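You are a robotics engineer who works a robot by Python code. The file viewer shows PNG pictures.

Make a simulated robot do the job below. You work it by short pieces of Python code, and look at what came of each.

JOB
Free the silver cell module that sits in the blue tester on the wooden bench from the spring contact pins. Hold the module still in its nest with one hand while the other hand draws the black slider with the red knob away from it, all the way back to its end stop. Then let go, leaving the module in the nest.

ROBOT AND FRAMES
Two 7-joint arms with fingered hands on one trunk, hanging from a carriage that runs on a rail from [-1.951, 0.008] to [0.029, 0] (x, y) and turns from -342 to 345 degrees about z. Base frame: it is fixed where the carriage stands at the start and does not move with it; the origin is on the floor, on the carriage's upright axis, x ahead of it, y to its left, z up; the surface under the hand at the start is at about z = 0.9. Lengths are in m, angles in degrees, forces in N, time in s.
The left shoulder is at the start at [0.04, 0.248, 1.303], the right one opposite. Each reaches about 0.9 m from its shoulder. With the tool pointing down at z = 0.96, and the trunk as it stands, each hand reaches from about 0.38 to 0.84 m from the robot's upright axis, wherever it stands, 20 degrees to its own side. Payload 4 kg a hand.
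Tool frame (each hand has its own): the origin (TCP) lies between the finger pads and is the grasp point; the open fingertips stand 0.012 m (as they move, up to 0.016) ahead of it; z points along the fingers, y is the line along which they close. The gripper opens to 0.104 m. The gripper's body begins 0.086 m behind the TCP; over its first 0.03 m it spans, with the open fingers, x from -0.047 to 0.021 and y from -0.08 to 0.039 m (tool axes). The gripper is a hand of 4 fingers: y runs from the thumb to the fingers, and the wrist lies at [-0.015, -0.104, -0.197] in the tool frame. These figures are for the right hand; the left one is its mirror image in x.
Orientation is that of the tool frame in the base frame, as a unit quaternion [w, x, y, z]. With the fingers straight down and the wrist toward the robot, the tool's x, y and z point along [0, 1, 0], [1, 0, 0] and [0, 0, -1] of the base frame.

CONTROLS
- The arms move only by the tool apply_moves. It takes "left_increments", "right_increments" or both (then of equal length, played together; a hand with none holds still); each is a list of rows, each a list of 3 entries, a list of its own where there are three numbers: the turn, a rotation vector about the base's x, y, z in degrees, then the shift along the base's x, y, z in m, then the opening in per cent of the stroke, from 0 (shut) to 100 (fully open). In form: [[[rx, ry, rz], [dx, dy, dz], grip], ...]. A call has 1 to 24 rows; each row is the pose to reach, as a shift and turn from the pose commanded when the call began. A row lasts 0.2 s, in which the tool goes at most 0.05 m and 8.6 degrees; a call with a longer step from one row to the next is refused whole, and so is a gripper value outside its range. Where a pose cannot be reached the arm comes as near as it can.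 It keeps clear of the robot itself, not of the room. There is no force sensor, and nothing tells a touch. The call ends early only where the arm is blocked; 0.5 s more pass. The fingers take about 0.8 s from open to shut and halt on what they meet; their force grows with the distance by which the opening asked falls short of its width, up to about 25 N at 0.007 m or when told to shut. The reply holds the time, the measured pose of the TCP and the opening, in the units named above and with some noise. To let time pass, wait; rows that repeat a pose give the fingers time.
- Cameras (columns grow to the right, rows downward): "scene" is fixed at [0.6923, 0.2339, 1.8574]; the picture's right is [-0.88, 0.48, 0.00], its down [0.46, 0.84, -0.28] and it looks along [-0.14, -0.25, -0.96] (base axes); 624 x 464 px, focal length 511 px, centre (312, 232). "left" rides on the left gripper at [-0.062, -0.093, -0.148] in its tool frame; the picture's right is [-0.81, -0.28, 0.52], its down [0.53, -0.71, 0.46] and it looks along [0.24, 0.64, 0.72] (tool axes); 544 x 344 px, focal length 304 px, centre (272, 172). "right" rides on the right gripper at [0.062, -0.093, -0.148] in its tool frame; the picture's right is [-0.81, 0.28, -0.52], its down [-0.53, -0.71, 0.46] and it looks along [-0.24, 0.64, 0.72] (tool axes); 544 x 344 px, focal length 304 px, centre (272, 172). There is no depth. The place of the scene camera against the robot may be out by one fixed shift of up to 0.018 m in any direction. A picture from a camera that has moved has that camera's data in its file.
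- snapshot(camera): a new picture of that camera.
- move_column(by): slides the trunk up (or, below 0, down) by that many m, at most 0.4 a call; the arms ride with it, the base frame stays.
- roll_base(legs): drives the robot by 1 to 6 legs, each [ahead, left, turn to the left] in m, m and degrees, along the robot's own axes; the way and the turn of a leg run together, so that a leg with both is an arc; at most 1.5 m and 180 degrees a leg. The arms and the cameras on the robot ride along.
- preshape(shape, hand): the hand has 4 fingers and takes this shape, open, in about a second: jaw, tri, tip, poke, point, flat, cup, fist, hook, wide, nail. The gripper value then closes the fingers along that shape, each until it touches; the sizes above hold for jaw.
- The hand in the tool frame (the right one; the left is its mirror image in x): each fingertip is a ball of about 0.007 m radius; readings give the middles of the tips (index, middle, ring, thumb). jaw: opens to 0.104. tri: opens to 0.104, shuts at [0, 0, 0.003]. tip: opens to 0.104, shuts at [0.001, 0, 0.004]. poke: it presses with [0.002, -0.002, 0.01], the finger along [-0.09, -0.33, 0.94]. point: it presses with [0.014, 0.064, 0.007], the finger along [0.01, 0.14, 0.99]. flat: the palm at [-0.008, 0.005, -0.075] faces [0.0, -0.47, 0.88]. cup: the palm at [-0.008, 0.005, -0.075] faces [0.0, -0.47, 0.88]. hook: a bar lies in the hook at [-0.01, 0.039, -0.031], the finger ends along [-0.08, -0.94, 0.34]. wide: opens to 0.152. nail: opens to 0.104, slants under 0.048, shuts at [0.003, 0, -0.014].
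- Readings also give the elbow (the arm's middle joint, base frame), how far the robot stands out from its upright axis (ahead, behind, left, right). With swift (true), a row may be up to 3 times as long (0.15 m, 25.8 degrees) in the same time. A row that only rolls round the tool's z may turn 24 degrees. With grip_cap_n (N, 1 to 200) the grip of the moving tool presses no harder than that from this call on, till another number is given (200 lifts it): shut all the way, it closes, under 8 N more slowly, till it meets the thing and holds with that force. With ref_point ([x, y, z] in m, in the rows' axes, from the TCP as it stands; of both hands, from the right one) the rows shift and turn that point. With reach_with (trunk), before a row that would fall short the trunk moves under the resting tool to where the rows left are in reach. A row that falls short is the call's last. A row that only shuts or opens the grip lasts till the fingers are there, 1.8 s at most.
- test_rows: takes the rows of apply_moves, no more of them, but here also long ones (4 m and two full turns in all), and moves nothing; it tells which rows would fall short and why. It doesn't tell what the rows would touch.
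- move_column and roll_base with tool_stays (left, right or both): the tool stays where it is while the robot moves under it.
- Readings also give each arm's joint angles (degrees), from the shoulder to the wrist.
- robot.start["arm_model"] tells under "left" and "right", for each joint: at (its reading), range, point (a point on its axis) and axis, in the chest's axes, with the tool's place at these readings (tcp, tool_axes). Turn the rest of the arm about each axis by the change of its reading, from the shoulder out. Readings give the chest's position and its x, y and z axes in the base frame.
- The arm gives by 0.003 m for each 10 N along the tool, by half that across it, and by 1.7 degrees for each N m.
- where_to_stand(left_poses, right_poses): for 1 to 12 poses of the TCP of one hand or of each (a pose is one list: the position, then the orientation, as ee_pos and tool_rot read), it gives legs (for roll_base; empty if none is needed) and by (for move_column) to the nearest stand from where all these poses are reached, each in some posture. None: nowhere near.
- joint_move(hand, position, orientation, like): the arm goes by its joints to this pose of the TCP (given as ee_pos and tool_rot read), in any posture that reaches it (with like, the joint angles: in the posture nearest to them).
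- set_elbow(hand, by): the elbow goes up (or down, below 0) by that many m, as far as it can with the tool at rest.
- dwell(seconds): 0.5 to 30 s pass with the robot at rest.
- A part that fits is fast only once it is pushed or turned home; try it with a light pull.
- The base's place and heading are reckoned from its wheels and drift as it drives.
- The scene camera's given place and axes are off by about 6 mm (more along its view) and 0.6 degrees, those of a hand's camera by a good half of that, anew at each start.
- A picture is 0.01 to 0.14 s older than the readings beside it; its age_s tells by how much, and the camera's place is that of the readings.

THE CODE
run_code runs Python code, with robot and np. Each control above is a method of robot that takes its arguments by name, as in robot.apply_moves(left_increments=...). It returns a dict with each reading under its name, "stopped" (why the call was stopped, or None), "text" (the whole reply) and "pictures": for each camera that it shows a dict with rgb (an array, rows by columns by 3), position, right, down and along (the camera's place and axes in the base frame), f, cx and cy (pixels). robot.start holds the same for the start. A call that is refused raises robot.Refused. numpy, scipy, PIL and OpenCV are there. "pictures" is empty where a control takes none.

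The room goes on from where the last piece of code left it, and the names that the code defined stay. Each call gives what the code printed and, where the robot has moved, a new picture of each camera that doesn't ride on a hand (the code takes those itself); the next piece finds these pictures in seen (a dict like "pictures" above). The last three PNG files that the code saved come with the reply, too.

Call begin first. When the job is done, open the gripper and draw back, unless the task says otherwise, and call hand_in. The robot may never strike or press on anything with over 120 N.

Request:
begin()

```text
The code runs in /workdir/runs/start0.
clock: 0.0
left_ee_pos: [0.5678, 0.2608, 1.1498]
left_tool_rot: [-0.001, 0.707, 0.707, 0.0]
left_gripper_width: 0.1037
left_shape: jaw
left_fingertips: [[-0.0063, 0.0581, 0.0033], [0.0113, 0.0594, 0.0045], [0.0274, 0.0604, -0.0006], [-0.0006, -0.0596, 0.0017]]
left_joint angles: [44.4, 40.8, -24.5, 112.7, 40.5, -98.6, 33.2]
left_elbow: [0.2385, 0.4511, 1.1389]
right_ee_pos: [0.5987, -0.2155, 1.2585]
right_tool_rot: [0.0, 0.707, 0.707, 0.001]
right_gripper_width: 0.1035
right_shape: jaw
right_fingertips: [[0.0056, 0.0578, 0.0029], [-0.0106, 0.0597, 0.004], [-0.0284, 0.0585, -0.0006], [0.0005, -0.0593, 0.0021]]
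right_joint angles: [82.7, 45.2, -56.7, 100.5, -119.2, 93.9, -134.8]
right_elbow: [0.2866, -0.4603, 1.2841]
trunk travel left (down, up): [-0.425, 0.338]
robot x, y, heading: [0.0028, 0.0006, -0.3]
stands out: [0.675, 0.094, 0.533, 0.542]
chest position: [-0.0008, -0.0006, 1.304]
chest axes: [[1.0, 0.0, 0.0], [0.0, 1.0, 0.0], [0.0, 0.0, 1.0]]
at 0 s; pictures: scene
```

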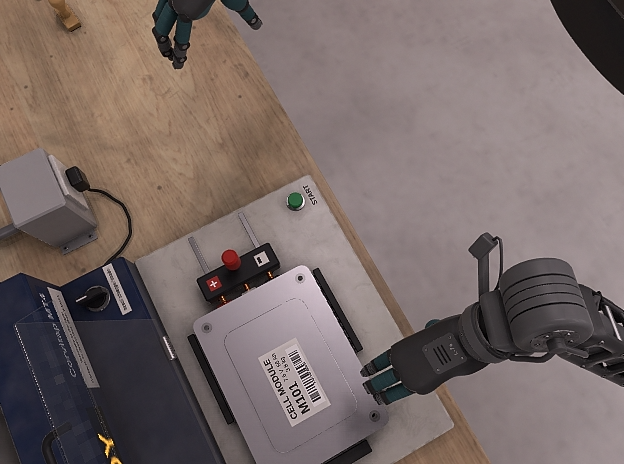

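```python
from PIL import Image
print(robot.start.keys())
print(robot.start['arm_model'])
def save(p,name,scale=2):
    im=Image.fromarray(p['rgb']); im=im.resize((im.width*scale,im.height*scale),Image.LANCZOS); im.save(name)
P={}
for c in ['scene','left','right']:
    r=robot.snapshot(camera=c); p=r['pictures'][c]; P[c]=p
    print(c,{k:v for k,v in p.items() if k!='rgb'})
    save(p,c+'.png')
```

```text
dict_keys(['stopped', 'text', 'clock', 'left_ee_pos', 'left_tool_rot', 'left_gripper_width', 'left_shape', 'left_fingertips', 'left_joint angles', 'left_elbow', 'right_ee_pos', 'right_tool_rot', 'right_gripper_width', 'right_shape', 'right_fingertips', 'right_joint angles', 'right_elbow', 'trunk travel left (down, up)', 'robot x, y, heading', 'stands out', 'chest position', 'chest axes', 'pictures', 'arm_model'])
{'left': {'at': [44.35, 40.76, -24.45, 112.65, 40.53, -98.6, 33.16], 'range': [[-66.0, 170.0], [-23.0, 147.0], [-147.0, 147.0], [2.0, 144.0], [-164.0, 164.0], [-115.0, 115.0], [-172.0, 172.0]], 'point': [[0.04, 0.1765, 0.0], [0.04, 0.2483, 0.0], [0.0915, 0.3118, -0.0527], [0.2377, 0.4505, -0.1621], [0.3269, 0.4044, -0.1027], [0.4634, 0.2752, 0.0449], [0.4965, 0.2752, 0.001]], 'axis': [[0.0, -1.0, 0.0], [0.715, 0.0, 0.6991], [-0.5296, -0.6528, 0.5416], [0.1195, -0.6896, -0.7143], [-0.5711, 0.5408, -0.6176], [-0.4369, -0.8372, -0.3291], [-0.6018, 0.0001, 0.7987]], 'slides': [False, False, False, False, False, False, False], 'tcp': [0.5678, 0.2602, -0.1524], 'tool_axes': [[0.0001, 1.0, -0.0001], [1.0, -0.0001, 0.0], [0.0, -0.0001, -1.0]]}, 'right': {'at': [82.72, 45.19, -56.71, 100.51, -119.24, 93.95, -134.75], 'range': [[-66.0, 170.0], [-23.0, 147.0], [-147.0, 147.0], [2.0, 144.0], [-164.0, 164.0], [-115.0, 115.0], [-172.0, 172.0]], 'point': [[0.04, -0.1765, 0.0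], [0.04, -0.2483, 0.0], [0.108, -0.3173, -0.0087], [0.2871, -0.4603, -0.0145], [0.3703, -0.3988, 0.0391], [0.4944, -0.2294, 0.1533], [0.5275, -0.2294, 0.1094]], 'axis': [[0.0, -1.0, 0.0], [-0.1268, 0.0, -0.9919], [0.6991, -0.7094, -0.0893], [-0.2803, -0.3868, 0.8785], [0.5193, 0.7087, 0.4777], [-0.5675, 0.7038, -0.4272], [0.6017, 0.0003, -0.7987]], 'slides': [False, False, False, False, False, False, False], 'tcp': [0.5988, -0.2143, -0.0439], 'tool_axes': [[-0.0004, 1.0, 0.0001], [1.0, 0.0004, -0.0001], [-0.0001, 0.0001, -1.0]]}}
scene {'position': array([0.6923, 0.2339, 1.8574]), 'right': array([-0.8766,  0.4813,  0.    ]), 'down': array([ 0.4615,  0.8405, -0.2838]), 'along': array([-0.1366, -0.2488, -0.9589]), 'f': 511.0, 'cx': 312.0, 'cy': 232.0, 'age_s': 0.109}
left {'position': array([0.4753, 0.1998, 1.2989]), 'right': array([-0.275 , -0.8102, -0.5176]), 'down': array([-0.7133,  0.5329, -0.455 ]), 'along': array([ 0.6446,  0.2441, -0.7245]), 'f': 303.8, 'cx': 272.0, 'cy': 172.0, 'age_s': 0.034}
right {'position': array([ 0.5056, -0.1539,  1.407 ]), 'right': array([ 0.2755, -0.8105,  0.5168]), 'down': array([-0.7129, -0.533 , -0.4557]), 'along': array([ 0.6449, -0.2429, -0.7247]), 'f': 303.8, 'cx': 272.0, 'cy': 172.0, 'age_s': 0.019}
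at 0 s; pictures: scene.png, left.png, right.png
```

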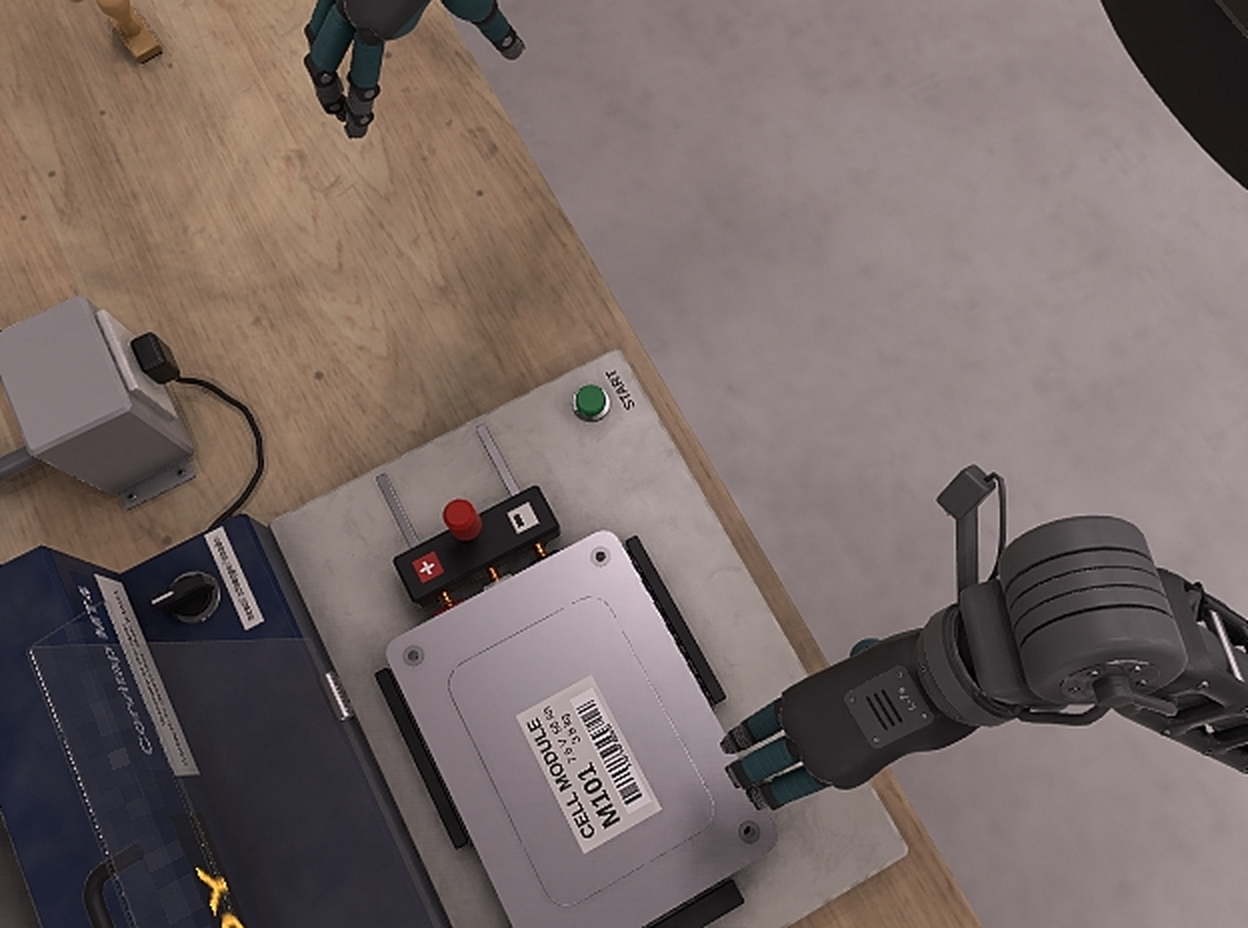

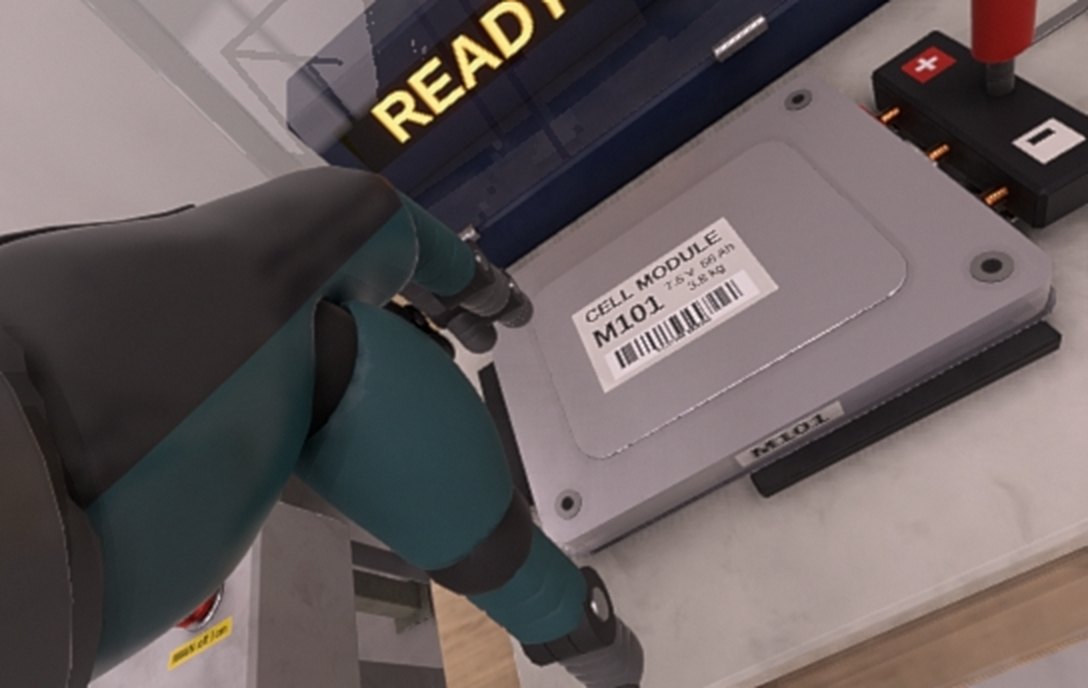

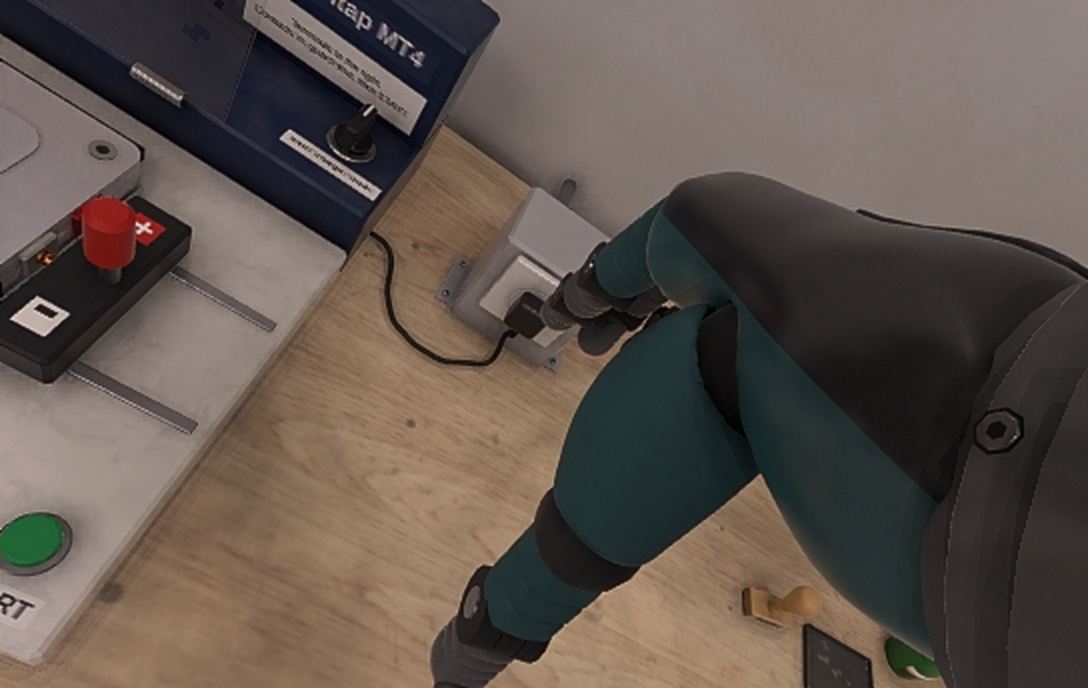

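```python
def ray(p,u,v,s=2):
    u=(u+0.5)/s-0.5; v=(v+0.5)/s-0.5
    d=np.array(p['along'])+np.array(p['right'])*(u-p['cx'])/p['f']+np.array(p['down'])*(v-p['cy'])/p['f']
    return np.array(p['position']),d/np.linalg.norm(d)
def tri(*rs):
    A=np.zeros((3,3));b=np.zeros(3)
    for o,d in rs:
        M=np.eye(3)-np.outer(d,d);A+=M;b+=M@o
    x=np.linalg.solve(A,b)
    return x.round(4),[round(float(np.linalg.norm(np.cross(x-o,d))),4) for o,d in rs]
def onz(r,z):
    o,d=r; return (o+d*(z-o[2])/d[2]).round(4)
def proj(p,x,s=2):
    d=np.array(x)-p['position']; z=d@p['along']
    return ((np.array([d@p['right']/z*p['f']+p['cx'],d@p['down']/z*p['f']+p['cy']])+0.5)*s-0.5).round(1)
S,L,R=P['scene'],P['left'],P['right']
print('screw near right',tri(ray(S,600,556),ray(L,991,265)))
print('screw far right',tri(ray(S,413,655),ray(L,797,99),ray(R,102,149)), tri(ray(L,797,99),ray(R,102,149)))
print('screw near left',tri(ray(S,748,831),ray(L,567,503)))
print('knob top',tri(ray(S,459,514),ray(R,108,214)))
print('plus',tri(ray(S,428,568),ray(L,927,64),ray(R,143,229)),tri(ray(L,927,64),ray(R,143,229)))
print('minus',tri(ray(S,523,518),ray(L,1048,141),ray(R,40,316)),tri(ray(L,1048,141),ray(R,40,316)))
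print('rail end far',tri(ray(S,381,476),ray(R,273,327)))
print('rail end near',tri(ray(S,481,427),ray(R,194,429)))
print('start',tri(ray(S,590,400),ray(R,30,538)))
print('stem base',tri(ray(L,999,90),ray(R,110,278)))
```

```text
screw near right (array([0.6286, 0.0755, 0.9983]), [0.0033, 0.0033])
screw far right (array([0.8033, 0.0728, 0.9921]), [0.0029, 0.004, 0.004]) (array([0.8033, 0.0744, 0.9913]), [0.0037, 0.0037])
screw near left (array([0.6304, 0.3228, 1.0001]), [0.0007, 0.0007])
knob top (array([0.7136, 0.0015, 1.0634]), [0.0016, 0.0016])
plus (array([0.7611, 0.0127, 0.9949]), [0.0025, 0.004, 0.0032]) (array([0.7619, 0.014 , 0.9935]), [0.0033, 0.0033])
minus (array([0.6713, 0.0127, 0.9946]), [0.003, 0.0044, 0.002]) (array([0.6733, 0.014 , 0.9918]), [0.0027, 0.0027])
rail end far (array([ 0.7622, -0.0924,  0.965 ]), [0.0027, 0.0027])
rail end near (array([ 0.6634, -0.0928,  0.9646]), [0.0003, 0.0003])
start (array([ 0.5656, -0.0638,  0.9778]), [0.0007, 0.0007])
stem base (array([0.7181, 0.0046, 0.9913]), [0.0029, 0.0029])
at 0 s; pictures: none, as the robot has not moved
```

```python
from scipy.spatial.transform import Rotation as Ro
def rot(q): return Ro.from_quat([q[1],q[2],q[3],q[0]])
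DOWN=Ro.from_matrix(np.array([[0,1,0],[1,0,0],[0,0,-1]]).T)
def yaw(a): return Ro.from_euler('z',a,degrees=True)*DOWN
st=robot.start
def inc(h,pos,Rt):
    return (Rt*rot(st[h+'_tool_rot']).inv()).as_rotvec(degrees=True), np.array(pos)-np.array(st[h+'_ee_pos'])
for a in [0,30,45,60,90]:
    rows=[]
    for pos in [(0.715,0.003,1.14),(0.715,0.003,1.04),(0.715,-0.08,1.04)]:
        rv,d=inc('right',pos,yaw(a)); rows.append([rv.tolist(),d.tolist(),100])
    print(a,robot.test_rows(right_increments=rows)['text'])
rows=[]
for pos in [(0.715,0.22,1.1),(0.715,0.22,0.98)]:
    rv,d=inc('left',pos,yaw(0)); rows.append([rv.tolist(),d.tolist(),100])
print(robot.test_rows(left_increments=rows)['text'])
```

```text
0 every row is in reach
right fingertips at the last pose, as now bent (base frame): [[0.773, -0.073, 1.037], [0.774, -0.09, 1.036], [0.774, -0.107, 1.04], [0.656, -0.079, 1.039]]
30 every row is in reach
right fingertips at the last pose, as now bent (base frame): [[0.762, -0.045, 1.037], [0.772, -0.059, 1.036], [0.78, -0.074, 1.04], [0.664, -0.108, 1.039]]
45 right hand would fall short: row 1, 2, 3 (row 1: joint 7 at its end (1 is at the shoulder); short by 0.04 m and 7.0 degrees; another posture of the arm reaches the last pose; with reach_with the robot looks for a place from which the rows are in reach)
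right fingertips at the last pose, as now bent (base frame): [[0.752, -0.034, 1.037], [0.765, -0.045, 1.036], [0.777, -0.057, 1.04], [0.673, -0.121, 1.039]]
60 right hand would fall short: row 1, 2, 3 (row 1: joint 7 at its end (1 is at the shoulder); short by 0.095 m and 21.0 degrees; another posture of the arm reaches the last pose; with reach_with the robot looks for a place from which the rows are in reach)
right fingertips at the last pose, as now bent (base frame): [[0.739, -0.026, 1.037], [0.754, -0.033, 1.036], [0.769, -0.042, 1.04], [0.686, -0.13, 1.039]]
90 right hand would fall short: row 1, 2, 3 (row 1: joint 7 at its end (1 is at the shoulder); short by 0.156 m and 51.0 degrees; no clear posture reaches the last pose from here; it does with the tool turned by [0.0, -30.0, 0.0] degrees about the base axes; with reach_with the robot looks for a place from which the rows are in reach)
right fingertips at the last pose, as now bent (base frame): [[0.709, -0.021, 1.037], [0.726, -0.02, 1.036], [0.743, -0.02, 1.04], [0.715, -0.138, 1.039]]
every row is in reach
left fingertips at the last pose, as now bent (base frame): [[0.773, 0.213, 0.978], [0.774, 0.23, 0.977], [0.775, 0.247, 0.981], [0.656, 0.219, 0.979]]
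at 0 s; pictures: scene
```

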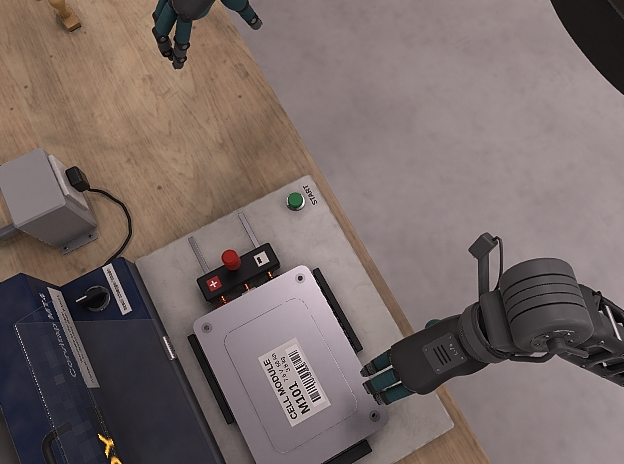

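```python
def quat(Rt):
    q=Rt.as_quat(); return [float(q[3]),float(q[0]),float(q[1]),float(q[2])]
try:
    st=robot.joint_move(hand='right',position=[0.58,-0.22,1.25],orientation=quat(yaw(45)),like=[70,45,-45,100,60,-94,20])
    print(st['text'])
except robot.Refused as e: print('refused',e)
```

```text
clock: 6.7
left_ee_pos: [0.5679, 0.2608, 1.1497]
left_tool_rot: [-0.001, 0.707, 0.707, 0.0]
left_gripper_width: 0.1037
left_shape: jaw
left_fingertips: [[-0.0063, 0.0581, 0.0033], [0.0113, 0.0594, 0.0045], [0.0274, 0.0604, -0.0006], [-0.0006, -0.0596, 0.0017]]
left_joint angles: [43.7, 40.9, -24.5, 112.8, 40.3, -98.0, 33.2]
left_elbow: [0.2368, 0.4534, 1.1441]
right_ee_pos: [0.5802, -0.2207, 1.249]
right_tool_rot: [0.001, 0.382, 0.924, -0.001]
right_gripper_width: 0.104
right_shape: jaw
right_fingertips: [[0.0056, 0.0578, 0.0029], [-0.0106, 0.0597, 0.004], [-0.0284, 0.0585, -0.0006], [0.0005, -0.0593, 0.0021]]
right_joint angles: [82.6, 52.7, -58.6, 95.7, 90.0, -78.9, -3.5]
right_elbow: [0.2599, -0.4888, 1.295]
trunk travel left (down, up): [-0.425, 0.338]
robot x, y, heading: [0.0028, 0.0006, -0.3]
stands out: [0.655, 0.094, 0.533, 0.571]
chest position: [0.0002, 0.0007, 1.307]
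chest axes: [[1.0, 0.0, 0.0], [0.0, 1.0, 0.0], [0.0, 0.0, 1.0]]
at 7 s; pictures: scene
```

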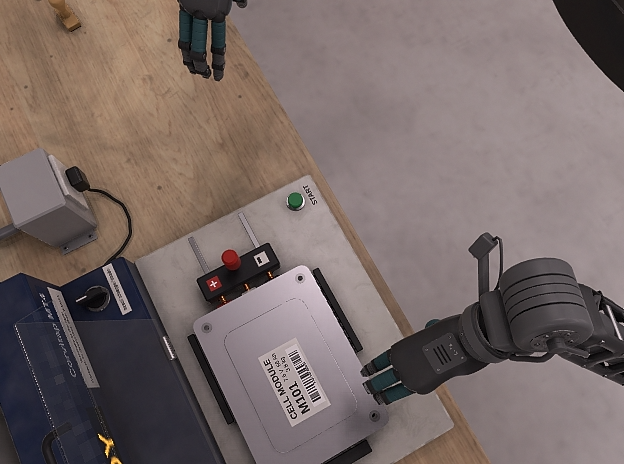

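```python
for a in [45,55,65]:
    rows=[]
    for pos in [(0.715,0.003,1.14),(0.715,0.003,1.04),(0.715,-0.08,1.04)]:
        rv,d=inc('right',pos,yaw(a)); rows.append([rv.tolist(),d.tolist(),100])
    print(a,robot.test_rows(right_increments=rows)['text'])
CMD={'left':[np.array(st['left_ee_pos']),yaw(0),100],'right':[np.array([0.58,-0.22,1.25]),yaw(45),100]}
def go(left=None,right=None,step=0.03,astep=6,hold=0,n=None,**kw):
    global st
    T={};N=1
    for h,t in (('left',left),('right',right)):
        if t is None: continue
        p0,R0,g0=CMD[h]
        p=np.array(t[0],float) if t[0] is not None else p0
        Rt=t[1] if len(t)>1 and t[1] is not None else R0
        g=t[2] if len(t)>2 and t[2] is not None else g0
        rv=(Rt*R0.inv()).as_rotvec(degrees=True); d=p-p0
        N=max(N,int(np.ceil(np.linalg.norm(d)/step)),int(np.ceil(np.linalg.norm(rv)/astep)))
        T[h]=(rv,d,g,p,Rt)
    if n: N=n
    args={h+'_increments':[[(v[0]*min(1,(i+1)/N)).tolist(),(v[1]*min(1,(i+1)/N)).tolist(),v[2]] for i in range(N+hold)] for h,v in T.items()}
    st=robot.apply_moves(**args,**kw)
    for h,v in T.items(): CMD[h]=[v[3],v[4],v[2]]
    show()
    return st
def show():
    print('t',st['clock'],'stopped',st['stopped'])
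    for h in ('left','right'):
        print(' ',h,st[h+'_ee_pos'],'err',(np.array(st[h+'_ee_pos'])-CMD[h][0]).round(4),'rot err',(rot(st[h+'_tool_rot'])*CMD[h][1].inv()).as_rotvec(degrees=True).round(1),'w',st[h+'_gripper_width'])
def snap(c,name=None,s=2):
    p=robot.snapshot(camera=c)['pictures'][c]; save(p,(name or c)+'.png',s); return p
go(right=((0.66,-0.08,1.15),yaw(45)))
R1=snap('right')
```

```text
45 every row is in reach
right fingertips at the last pose, as now bent (base frame): [[0.752, -0.034, 1.038], [0.764, -0.045, 1.037], [0.776, -0.057, 1.041], [0.673, -0.121, 1.039]]
55 every row is in reach
right fingertips at the last pose, as now bent (base frame): [[0.743, -0.028, 1.038], [0.758, -0.037, 1.037], [0.772, -0.047, 1.041], [0.681, -0.128, 1.039]]
65 every row is in reach
right fingertips at the last pose, as now bent (base frame): [[0.734, -0.024, 1.038], [0.75, -0.031, 1.037], [0.765, -0.038, 1.041], [0.69, -0.133, 1.039]]
t 8.5 stopped None
  left [0.5677, 0.2606, 1.1496] err [-0.0002 -0.0002 -0.0001] rot err [0.1 0.1 0. ] w 0.1037
  right [0.6606, -0.0803, 1.1498] err [ 0.0006 -0.0003 -0.0002] rot err [-0.2  0.1  0.1] w 0.104
at 8 s; pictures: scene, right.png
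```

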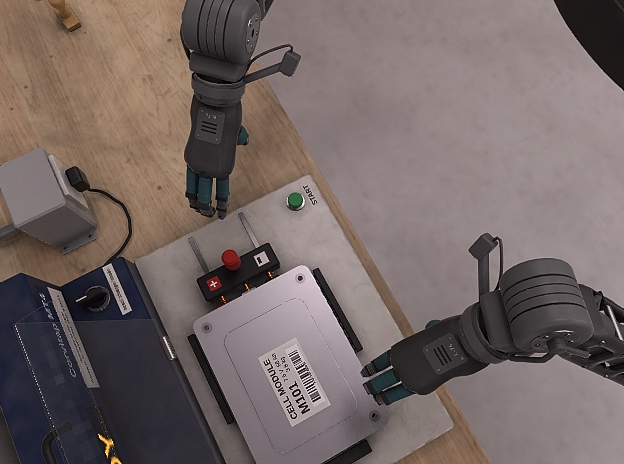

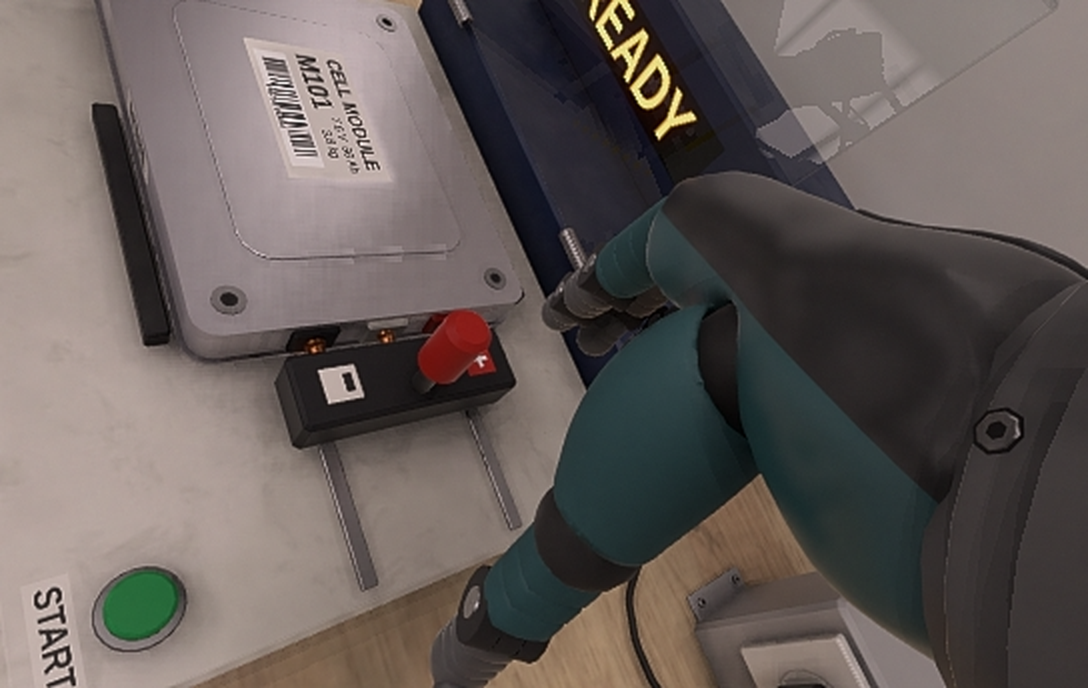

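```python
print('knob top',tri(ray(R1,467,330),ray(R,108,214)),tri(ray(R1,467,330),ray(S,459,514)))
print('screw far right',tri(ray(R1,494,278),ray(R,102,149)),tri(ray(R1,494,278),ray(L,797,99)))
print('screw near right',tri(ray(R1,229,299),ray(L,991,265)),tri(ray(R1,229,299),ray(S,600,556)))
print('minus',tri(ray(R1,341,384),ray(R,40,316)),tri(ray(R1,341,384),ray(L,1048,141)))
print('rail end far',tri(ray(R1,516,527),ray(R,273,327)))
print('rail end near',tri(ray(R1,369,587),ray(R,194,429)))
print('start',tri(ray(R1,140,604),ray(R,30,538)))
print('stem base',tri(ray(R1,421,386),ray(R,110,278)),tri(ray(R1,421,386),ray(L,999,90)))
go(right=((0.70,-0.015,1.12),yaw(60)))
R2=snap('right'); L2=snap('left')
```

```text
knob top (array([0.7282, 0.0146, 1.0368]), [0.0001, 0.0001]) (array([0.7131, 0.0019, 1.0623]), [0.0025, 0.0025])
screw far right (array([0.8162, 0.0856, 0.9669]), [0.0002, 0.0002]) (array([0.8023, 0.0747, 0.9911]), [0.0044, 0.0044])
screw near right (array([0.6309, 0.0743, 0.9881]), [0.0034, 0.0034]) (array([0.6269, 0.071 , 0.9911]), [0.0001, 0.0001])
minus (array([0.673 , 0.016 , 0.9844]), [0.0003, 0.0003]) (array([0.6728, 0.0142, 0.9921]), [0.003, 0.003])
rail end far (array([ 0.7702, -0.0883,  0.9462]), [0.0005, 0.0005])
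rail end near (array([ 0.6714, -0.0891,  0.9397]), [0.0006, 0.0006])
start (array([ 0.5672, -0.0617,  0.9685]), [0.0005, 0.0005])
stem base (array([0.7171, 0.005 , 0.9871]), [0.0001, 0.0001]) (array([0.7181, 0.0047, 0.9914]), [0.0028, 0.0028])
t 9.5 stopped None
  left [0.5678, 0.2606, 1.1498] err [-0.0001 -0.0002  0.0001] rot err [0.1 0.1 0. ] w 0.1037
  right [0.7016, -0.0152, 1.1207] err [ 0.0016 -0.0002  0.0007] rot err [0.  0.  0.2] w 0.104
at 9 s; pictures: scene, right.png, left.png
```

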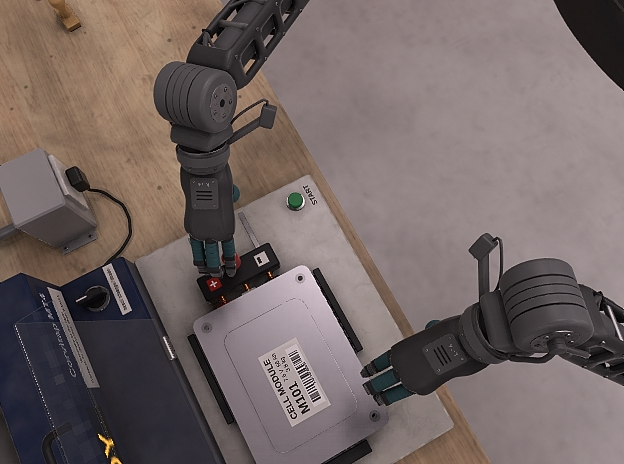

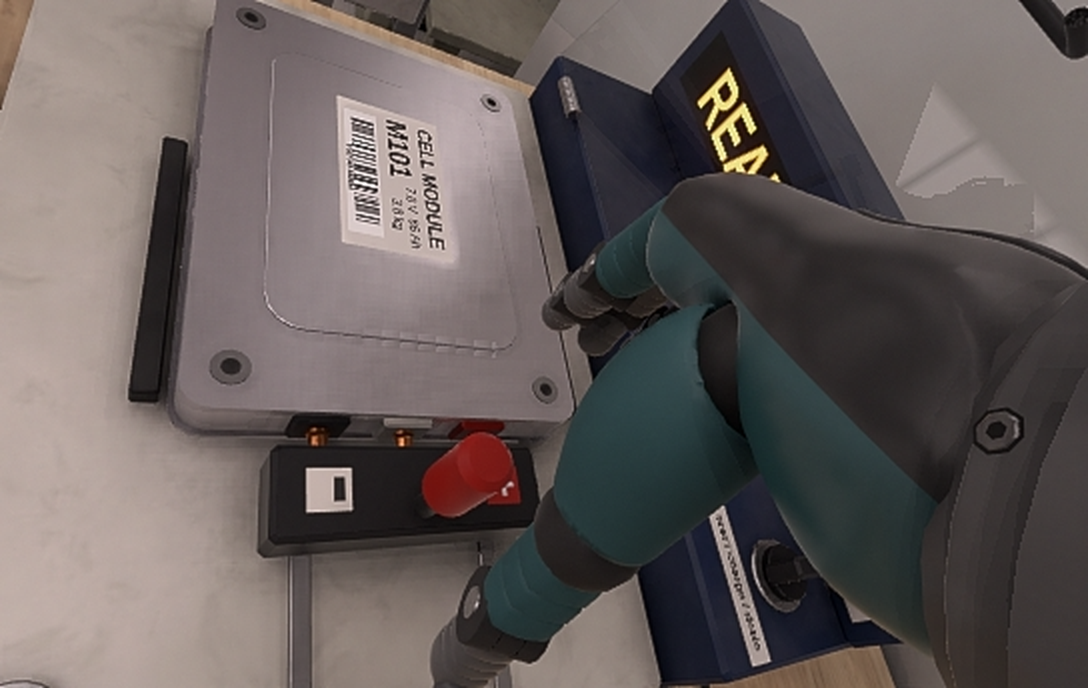

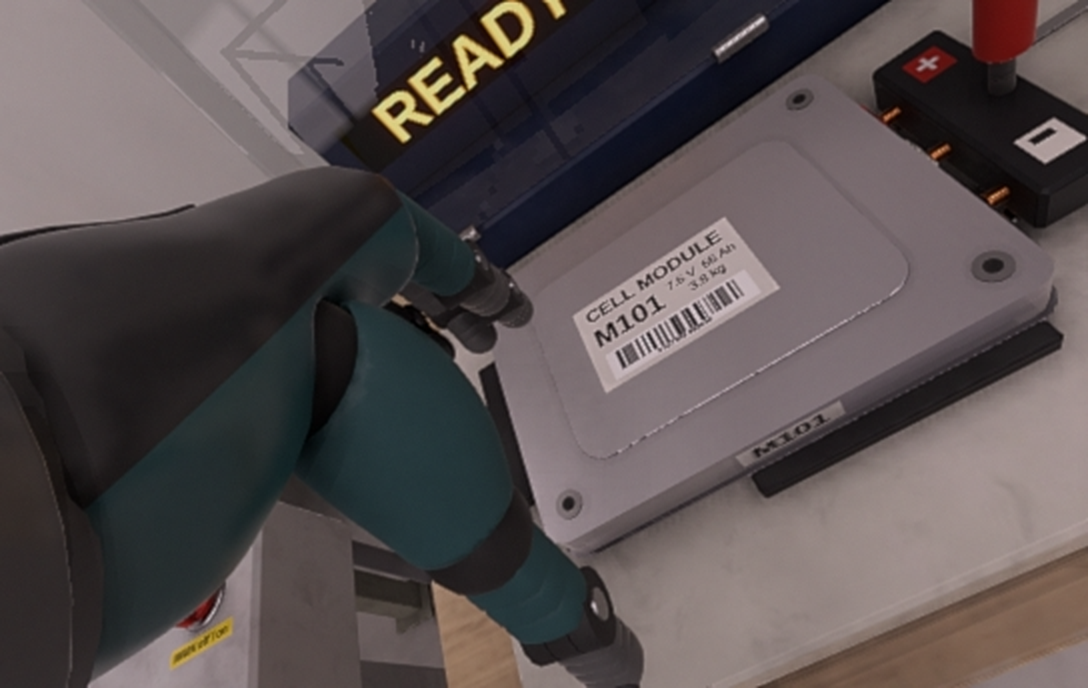

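```python
from scipy.optimize import least_squares
views={'S':(S,'scene'),'L':(L,'left'),'R':(R,'right'),'R1':(R1,'right'),'R2':(R2,'right')}
obs={
 'nr':{'S':(600,556),'L':(991,265),'R1':(229,299),'R2':(230,366)},
 'fr':{'S':(413,655),'L':(797,99),'R':(102,149),'R1':(494,278),'R2':(545,389)},
 'nl':{'S':(748,831),'L':(567,503),'R2':(251,17)},
 'fl':{'R1':(387,22),'R2':(490,102)},
 'knob':{'S':(459,514),'R':(108,214),'R1':(467,330),'R2':(486,462)},
 'minus':{'S':(523,518),'L':(1048,141),'R':(40,316),'R1':(341,384),'R2':(329,490)},
 'plus':{'S':(428,568),'L':(927,64),'R':(143,229)},
 'railf':{'S':(381,476),'R':(273,327),'R1':(516,527)},
 'railn':{'S':(481,427),'R':(194,429),'R1':(369,587)},
 'start':{'S':(590,400),'R':(30,538),'R1':(140,604)},
}
cams=['scene','left','right']
def corr(p,e):
    B=np.array([p['right'],p['down'],p['along']]).T
    B2=B@Ro.from_rotvec(e[3:],degrees=True).as_matrix()
    q=dict(p); q['position']=np.array(p['position'])+B@e[:3]; q['right'],q['down'],q['along']=B2.T
    return q
def pr(p,x,s=2):
    d=np.array(x)-p['position']; z=d@p['along']
    return (np.array([d@p['right']/z*p['f']+p['cx'],d@p['down']/z*p['f']+p['cy']])+0.5)*s-0.5
def ba():
    names=list(obs)
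    x0=np.concatenate([np.zeros(18)]+[tri(*[ray(views[v][0],*uv) for v,uv in obs[n].items()])[0] for n in names])
    def res(x):
        E={c:x[6*i:6*i+6] for i,c in enumerate(cams)}; r=[]
        V={v:corr(p,E[c]) for v,(p,c) in views.items()}
        for i,n in enumerate(names):
            for v,uv in obs[n].items(): r+=list((pr(V[v],x[18+3*i:21+3*i])-uv)/1.5)
        r+=list(E['scene'][:3]/0.012)+list(E['scene'][3:]/0.6)
        for c in ('left','right'): r+=list(E[c][:3]/0.003)+list(E[c][3:]/0.35)
        return np.array(r)
    o=least_squares(res,x0); C=np.sqrt(np.diag(np.linalg.inv(o.jac.T@o.jac)))
    E={c:o.x[6*i:6*i+6] for i,c in enumerate(cams)}
    X={n:o.x[18+3*i:21+3*i] for i,n in enumerate(names)}
    print('cost',o.cost); 
    for c in E: print(c,E[c].round(4))
    for i,n in enumerate(names): print(n,X[n].round(4),C[18+3*i:21+3*i].round(4))
    return E,X
E,X=ba()
```

```text
cost 10.012642166972856
scene [-0.0026  0.0018  0.0098 -0.1755 -0.025  -0.1802]
left [ 3.400e-03  1.500e-03  1.000e-04 -3.381e-01  2.659e-01 -1.973e-01]
right [ 3.300e-03  1.000e-04 -2.000e-03 -4.075e-01  2.083e-01  4.981e-01]
nr [0.6309 0.0721 0.9857] [0.0014 0.0015 0.0036]
fr [0.8067 0.0716 0.9851] [0.0028 0.0018 0.004 ]
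nl [0.6319 0.3242 0.9843] [0.0019 0.0035 0.004 ]
fl [0.7872 0.287  1.0111] [0.0126 0.0225 0.0167]
knob [0.7181 0.0019 1.0577] [0.0022 0.0014 0.0036]
minus [0.6736 0.0114 0.9887] [0.0017 0.0013 0.0037]
plus [0.764  0.011  0.9885] [0.0025 0.0015 0.004 ]
railf [ 0.7676 -0.0935  0.9536] [0.0028 0.0015 0.0047]
railn [ 0.6681 -0.0932  0.9524] [0.002  0.0012 0.005 ]
start [ 0.5683 -0.0632  0.9663] [0.0012 0.001  0.0049]
at 9 s; pictures: none, as the robot has not moved
```

```python
go(left=((0.70,0.22,1.10),yaw(-15),0),step=0.025)
go(left=((0.715,0.21,1.025),yaw(-15),0),step=0.02,hold=1)
print(st['left_fingertips'],st['left_joint angles'])
L3=snap('left'); R3=snap('right')
```

```text
t 11.1 stopped None
  left [0.7011, 0.2184, 1.1028] err [ 0.0011 -0.0016  0.0028] rot err [-0.1  0.2  0. ] w 0.0575
  right [0.7017, -0.0154, 1.1207] err [ 0.0017 -0.0004  0.0007] rot err [-0.1 -0.1  0.1] w 0.104
t 12.6 stopped None
  left [0.715, 0.2083, 1.0241] err [ 0.     -0.0017 -0.0009] rot err [-0.3 -0.   0.2] w 0.014
  right [0.7017, -0.0153, 1.1207] err [ 0.0017 -0.0003  0.0007] rot err [-0.  -0.1  0.1] w 0.104
[[-0.0059, 0.0105, 0.0045], [0.0112, 0.0125, 0.004], [0.0269, 0.0129, 0.0002], [-0.0006, -0.0188, 0.0033]] [51.4, 23.8, -34.7, 71.8, 38.1, -70.4, 8.0]
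at 13 s; pictures: scene, left.png, right.png
```

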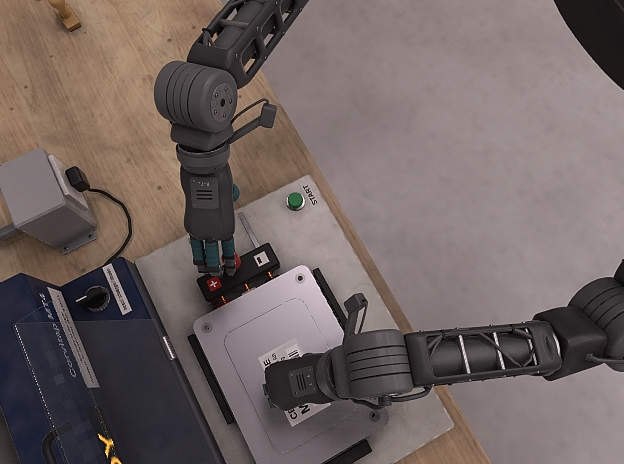

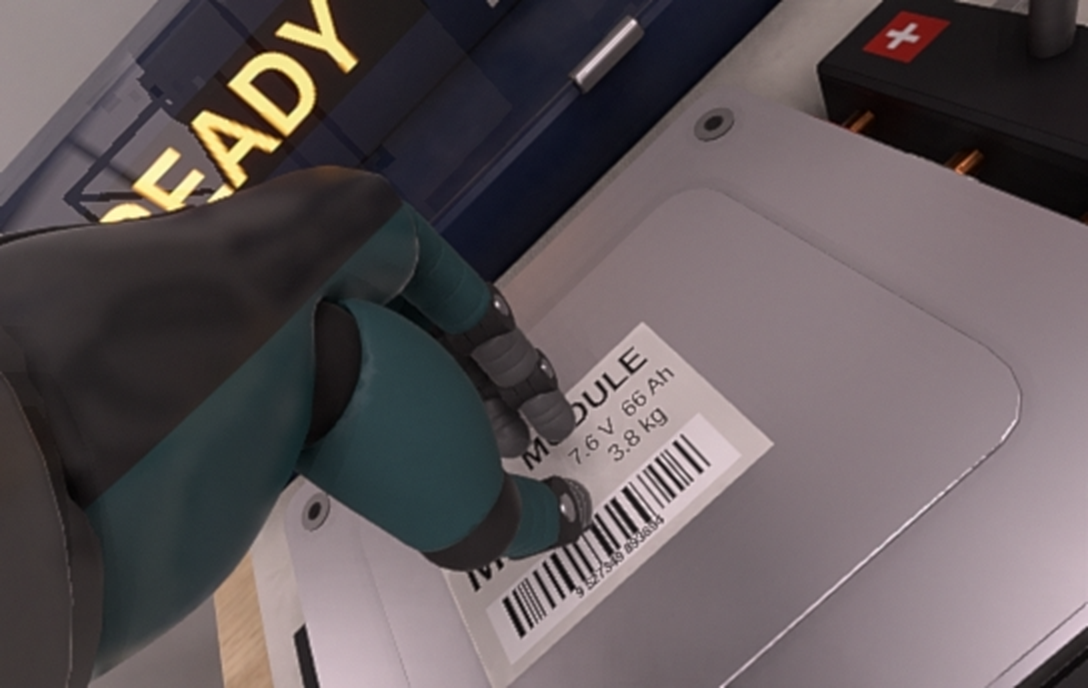

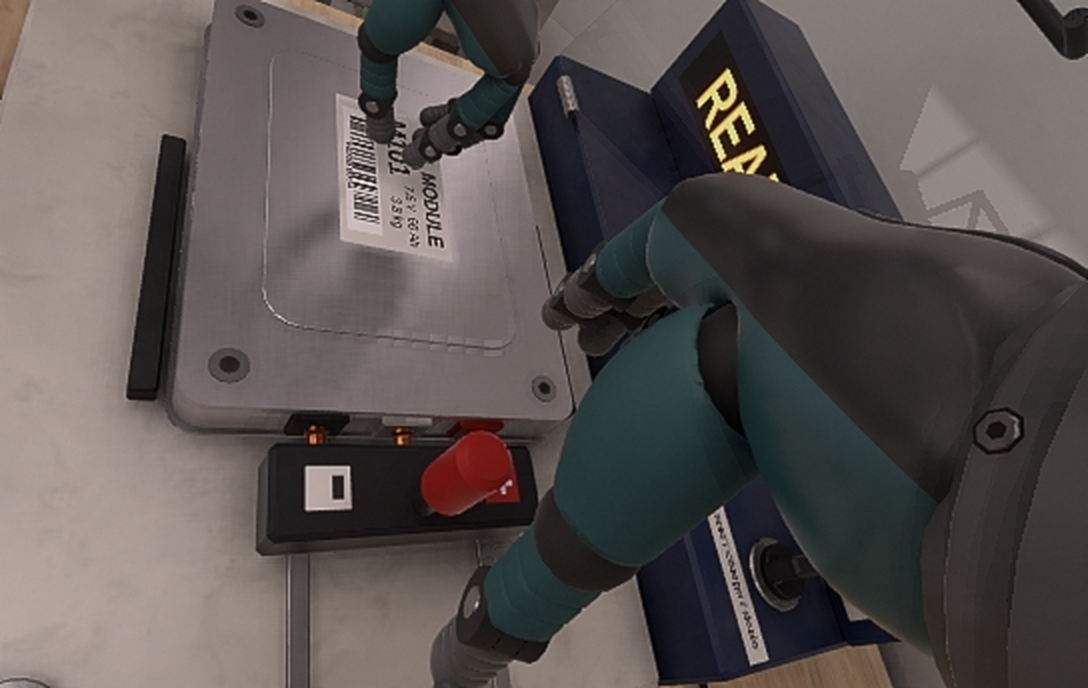

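```python
st=robot.dwell(seconds=1.0); show(); print(st['left_fingertips'])
for z in [1.010,1.004,1.000,0.997,0.994,0.991]:
    go(left=((0.715,0.21,z),),step=0.008,hold=1)
    print('   z cmd',z,st['left_fingertips'])
    if st['stopped'] or st['left_ee_pos'][2]-z>0.003: break
L4=snap('left'); R4=snap('right')
```

```text
t 13.8 stopped None
  left [0.715, 0.2085, 1.0243] err [ 0.     -0.0015 -0.0007] rot err [-0.3 -0.   0.2] w 0.0
  right [0.7017, -0.0154, 1.1206] err [ 0.0017 -0.0004  0.0006] rot err [-0.  -0.1  0.1] w 0.104
[[-0.0073, 0.0028, 0.0041], [0.0108, 0.0015, 0.0022], [0.0278, 0.0043, -0.0002], [-0.0006, -0.0028, 0.0017]]
t 14.7 stopped None
  left [0.7144, 0.2088, 1.0107] err [-0.0006 -0.0012  0.0007] rot err [-0.2  0.1  0.2] w 0.0
  right [0.7016, -0.0154, 1.1206] err [ 0.0016 -0.0004  0.0006] rot err [-0.  -0.1  0.1] w 0.104
   z cmd 1.01 [[-0.0058, -0.0012, 0.0027], [0.0127, 0.002, 0.0027], [0.0269, 0.0034, 0.0003], [0.0019, 0.0046, -0.0023]]
t 15.4 stopped None
  left [0.7144, 0.2101, 1.0047] err [-0.0006  0.0001  0.0007] rot err [-0.3 -0.   0.2] w 0.0
  right [0.7016, -0.0153, 1.1206] err [ 0.0016 -0.0003  0.0006] rot err [-0.  -0.1  0.1] w 0.104
   z cmd 1.004 [[-0.0058, -0.0012, 0.0027], [0.0127, 0.002, 0.0027], [0.0269, 0.0034, 0.0003], [0.0019, 0.0046, -0.0023]]
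t 15.9 stopped None
  left [0.714, 0.2098, 1.0007] err [-0.001  -0.0002  0.0007] rot err [-0.3 -0.   0.2] w 0.0
  right [0.7017, -0.0154, 1.1207] err [ 0.0017 -0.0004  0.0007] rot err [-0.  -0.1  0.1] w 0.104
   z cmd 1.0 [[-0.0058, -0.0012, 0.0027], [0.0127, 0.002, 0.0027], [0.0269, 0.0034, 0.0003], [0.0019, 0.0046, -0.0023]]
t 16.4 stopped None
  left [0.7139, 0.2087, 0.9984] err [-0.0011 -0.0013  0.0014] rot err [-0.3 -0.   0.2] w 0.0
  right [0.7016, -0.0154, 1.1206] err [ 0.0016 -0.0004  0.0006] rot err [-0.  -0.1  0.1] w 0.104
   z cmd 0.997 [[-0.0058, -0.0012, 0.0027], [0.0127, 0.002, 0.0027], [0.0269, 0.0034, 0.0003], [0.0019, 0.0046, -0.0023]]
t 17.1 stopped None
  left [0.7151, 0.2094, 0.9949] err [ 0.0001 -0.0006  0.0009] rot err [-0.2 -0.1  0.2] w 0.0
  right [0.7019, -0.0152, 1.1208] err [ 0.0019 -0.0002  0.0008] rot err [-0.  -0.1  0.1] w 0.104
   z cmd 0.994 [[-0.0058, -0.0012, 0.0027], [0.0127, 0.002, 0.0027], [0.0269, 0.0034, 0.0003], [0.0019, 0.0046, -0.0023]]
t 17.7 stopped None
  left [0.7153, 0.2102, 0.9939] err [0.0003 0.0002 0.0029] rot err [-0.2 -0.3  0.2] w 0.0
  right [0.7021, -0.0151, 1.1209] err [ 0.0021 -0.0001  0.0009] rot err [-0.  -0.1  0.1] w 0.104
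   z cmd 0.991 [[-0.0058, -0.0012, 0.0027], [0.0123, 0.0021, 0.0016], [0.0269, 0.0034, 0.0003], [0.0019, 0.0046, -0.0023]]
at 18 s; pictures: scene, left.png, right.png
```

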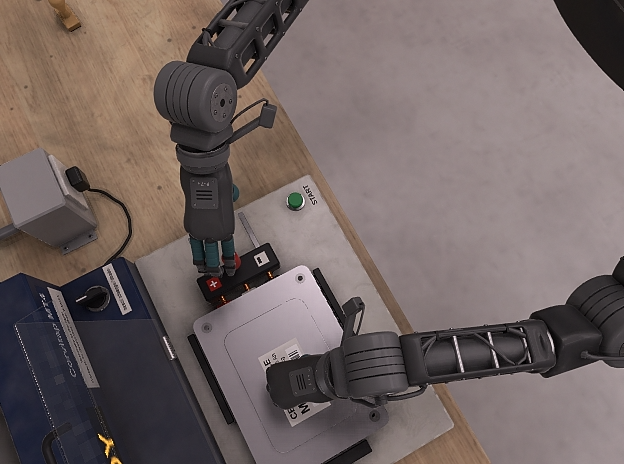

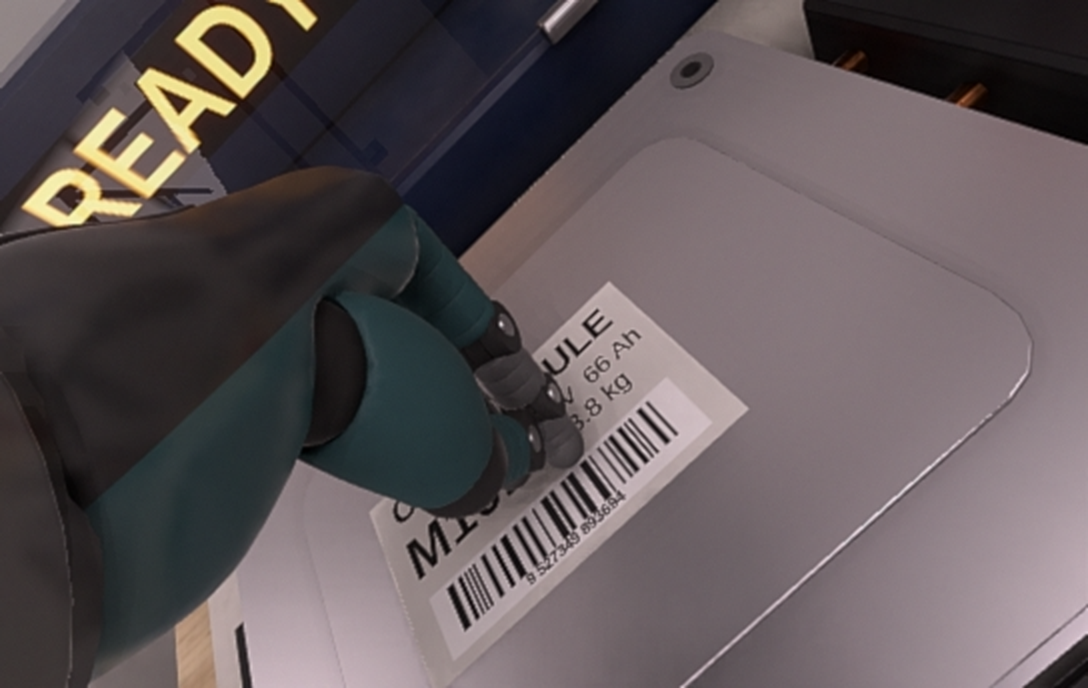

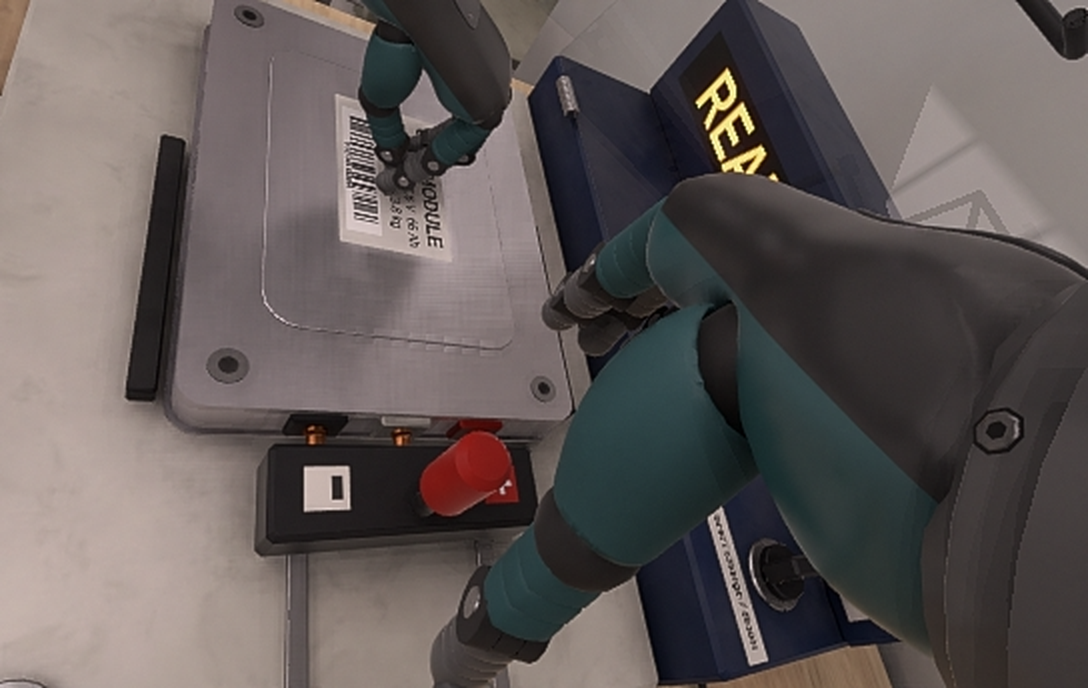

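```python
for z in [0.988,0.985,0.983]:
    go(left=((0.715,0.21,z),),step=0.008,hold=1)
    print('   z cmd',z,st['left_fingertips'])
    if st['stopped'] or st['left_ee_pos'][2]-z>0.008: break
K=np.array([0.718,0.002,1.04])
Rg=yaw(60)
# knob axis at tool x = -0.002 (between index and middle finger)
G=K-Rg.apply([-0.002,0,0])-np.array([0.001,0,0])
print(G)
go(right=((G[0],G[1],1.085),Rg,70),step=0.015,hold=2)
print(st['right_fingertips'])
R5=snap('right'); 
```

```text
t 18.2 stopped None
  left [0.7156, 0.2102, 0.9936] err [0.0006 0.0002 0.0056] rot err [-0.2 -0.3  0.2] w 0.0
  right [0.7006, -0.0152, 1.1221] err [ 0.0006 -0.0002  0.0021] rot err [-0.  -0.1  0.1] w 0.104
   z cmd 0.988 [[-0.0063, -0.0026, 0.0018], [0.0133, 0.0006, 0.0014], [0.0269, 0.0034, 0.0003], [0.0021, 0.0056, -0.0003]]
t 18.7 stopped None
  left [0.7168, 0.209, 0.9955] err [ 0.0018 -0.001   0.0105] rot err [-0.3 -0.4  0.2] w 0.0
  right [0.7007, -0.015, 1.1221] err [0.0007 0.     0.0021] rot err [-0.1 -0.2  0.3] w 0.104
   z cmd 0.985 [[-0.0063, -0.0026, 0.0018], [0.0133, 0.0006, 0.0014], [0.0269, 0.0034, 0.0003], [0.0021, 0.0056, -0.0003]]
[0.71526795 0.003      1.04      ]
t 20.1 stopped None
  left [0.7169, 0.209, 0.9954] err [ 0.0019 -0.001   0.0104] rot err [-0.3 -0.4  0.2] w 0.0
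  right [0.7158, 0.0048, 1.087] err [0.0005 0.0018 0.002 ] rot err [-0.1 -0.2  0.1] w 0.0708
[[0.0066, 0.0426, 0.0041], [-0.0112, 0.0446, 0.0039], [-0.0269, 0.0441, 0.0002], [0.0004, -0.0434, 0.0032]]
at 20 s; pictures: scene, right.png
```

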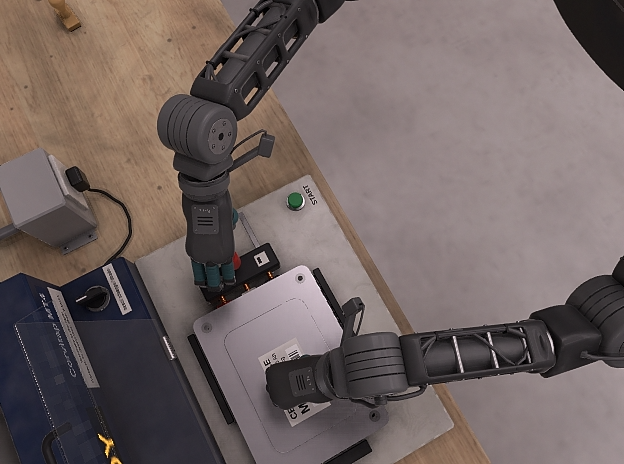

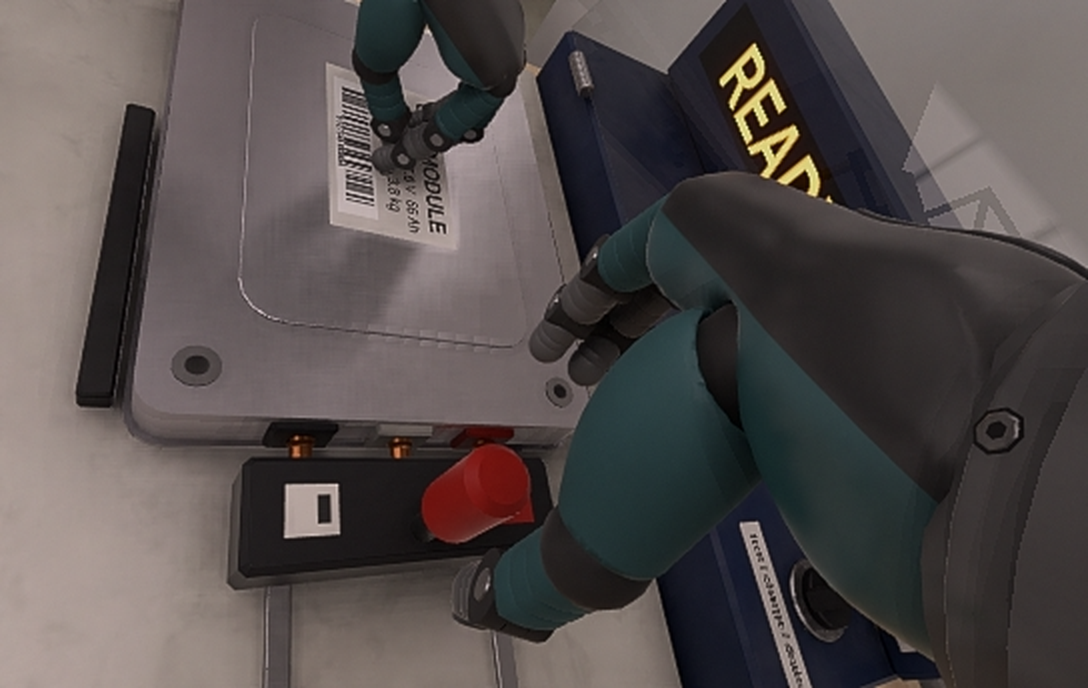

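```python
print('pred knob top',pr(corr(R5,E['right']),X['knob']), 'meas on z', onz(ray(corr(R5,E['right']),498,480),1.0577))
go(right=((G[0],G[1]-0.001,1.039),Rg,60),step=0.012,hold=2)
print(st['right_fingertips'])
print('knob in tool', rot(st['right_tool_rot']).inv().apply(K-np.array(st['right_ee_pos'])).round(4))
R6=snap('right'); L6=snap('left')
```

```text
pred knob top [497.49546957 480.19296917] meas on z [0.7184 0.002  1.0577]
t 21.8 stopped None
  left [0.7169, 0.209, 0.9954] err [ 0.0019 -0.001   0.0104] rot err [-0.3 -0.4  0.2] w 0.0
  right [0.7152, 0.003, 1.0397] err [-0.0001  0.001   0.0007] rot err [-0.1 -0.2  0.3] w 0.0617
[[0.0064, 0.0377, 0.0041], [-0.0111, 0.0393, 0.0041], [-0.0274, 0.0383, 0.0002], [-0.0006, -0.0384, 0.0023]]
knob in tool [-0.0029  0.0005 -0.0003]
at 22 s; pictures: scene, right.png, left.png
```

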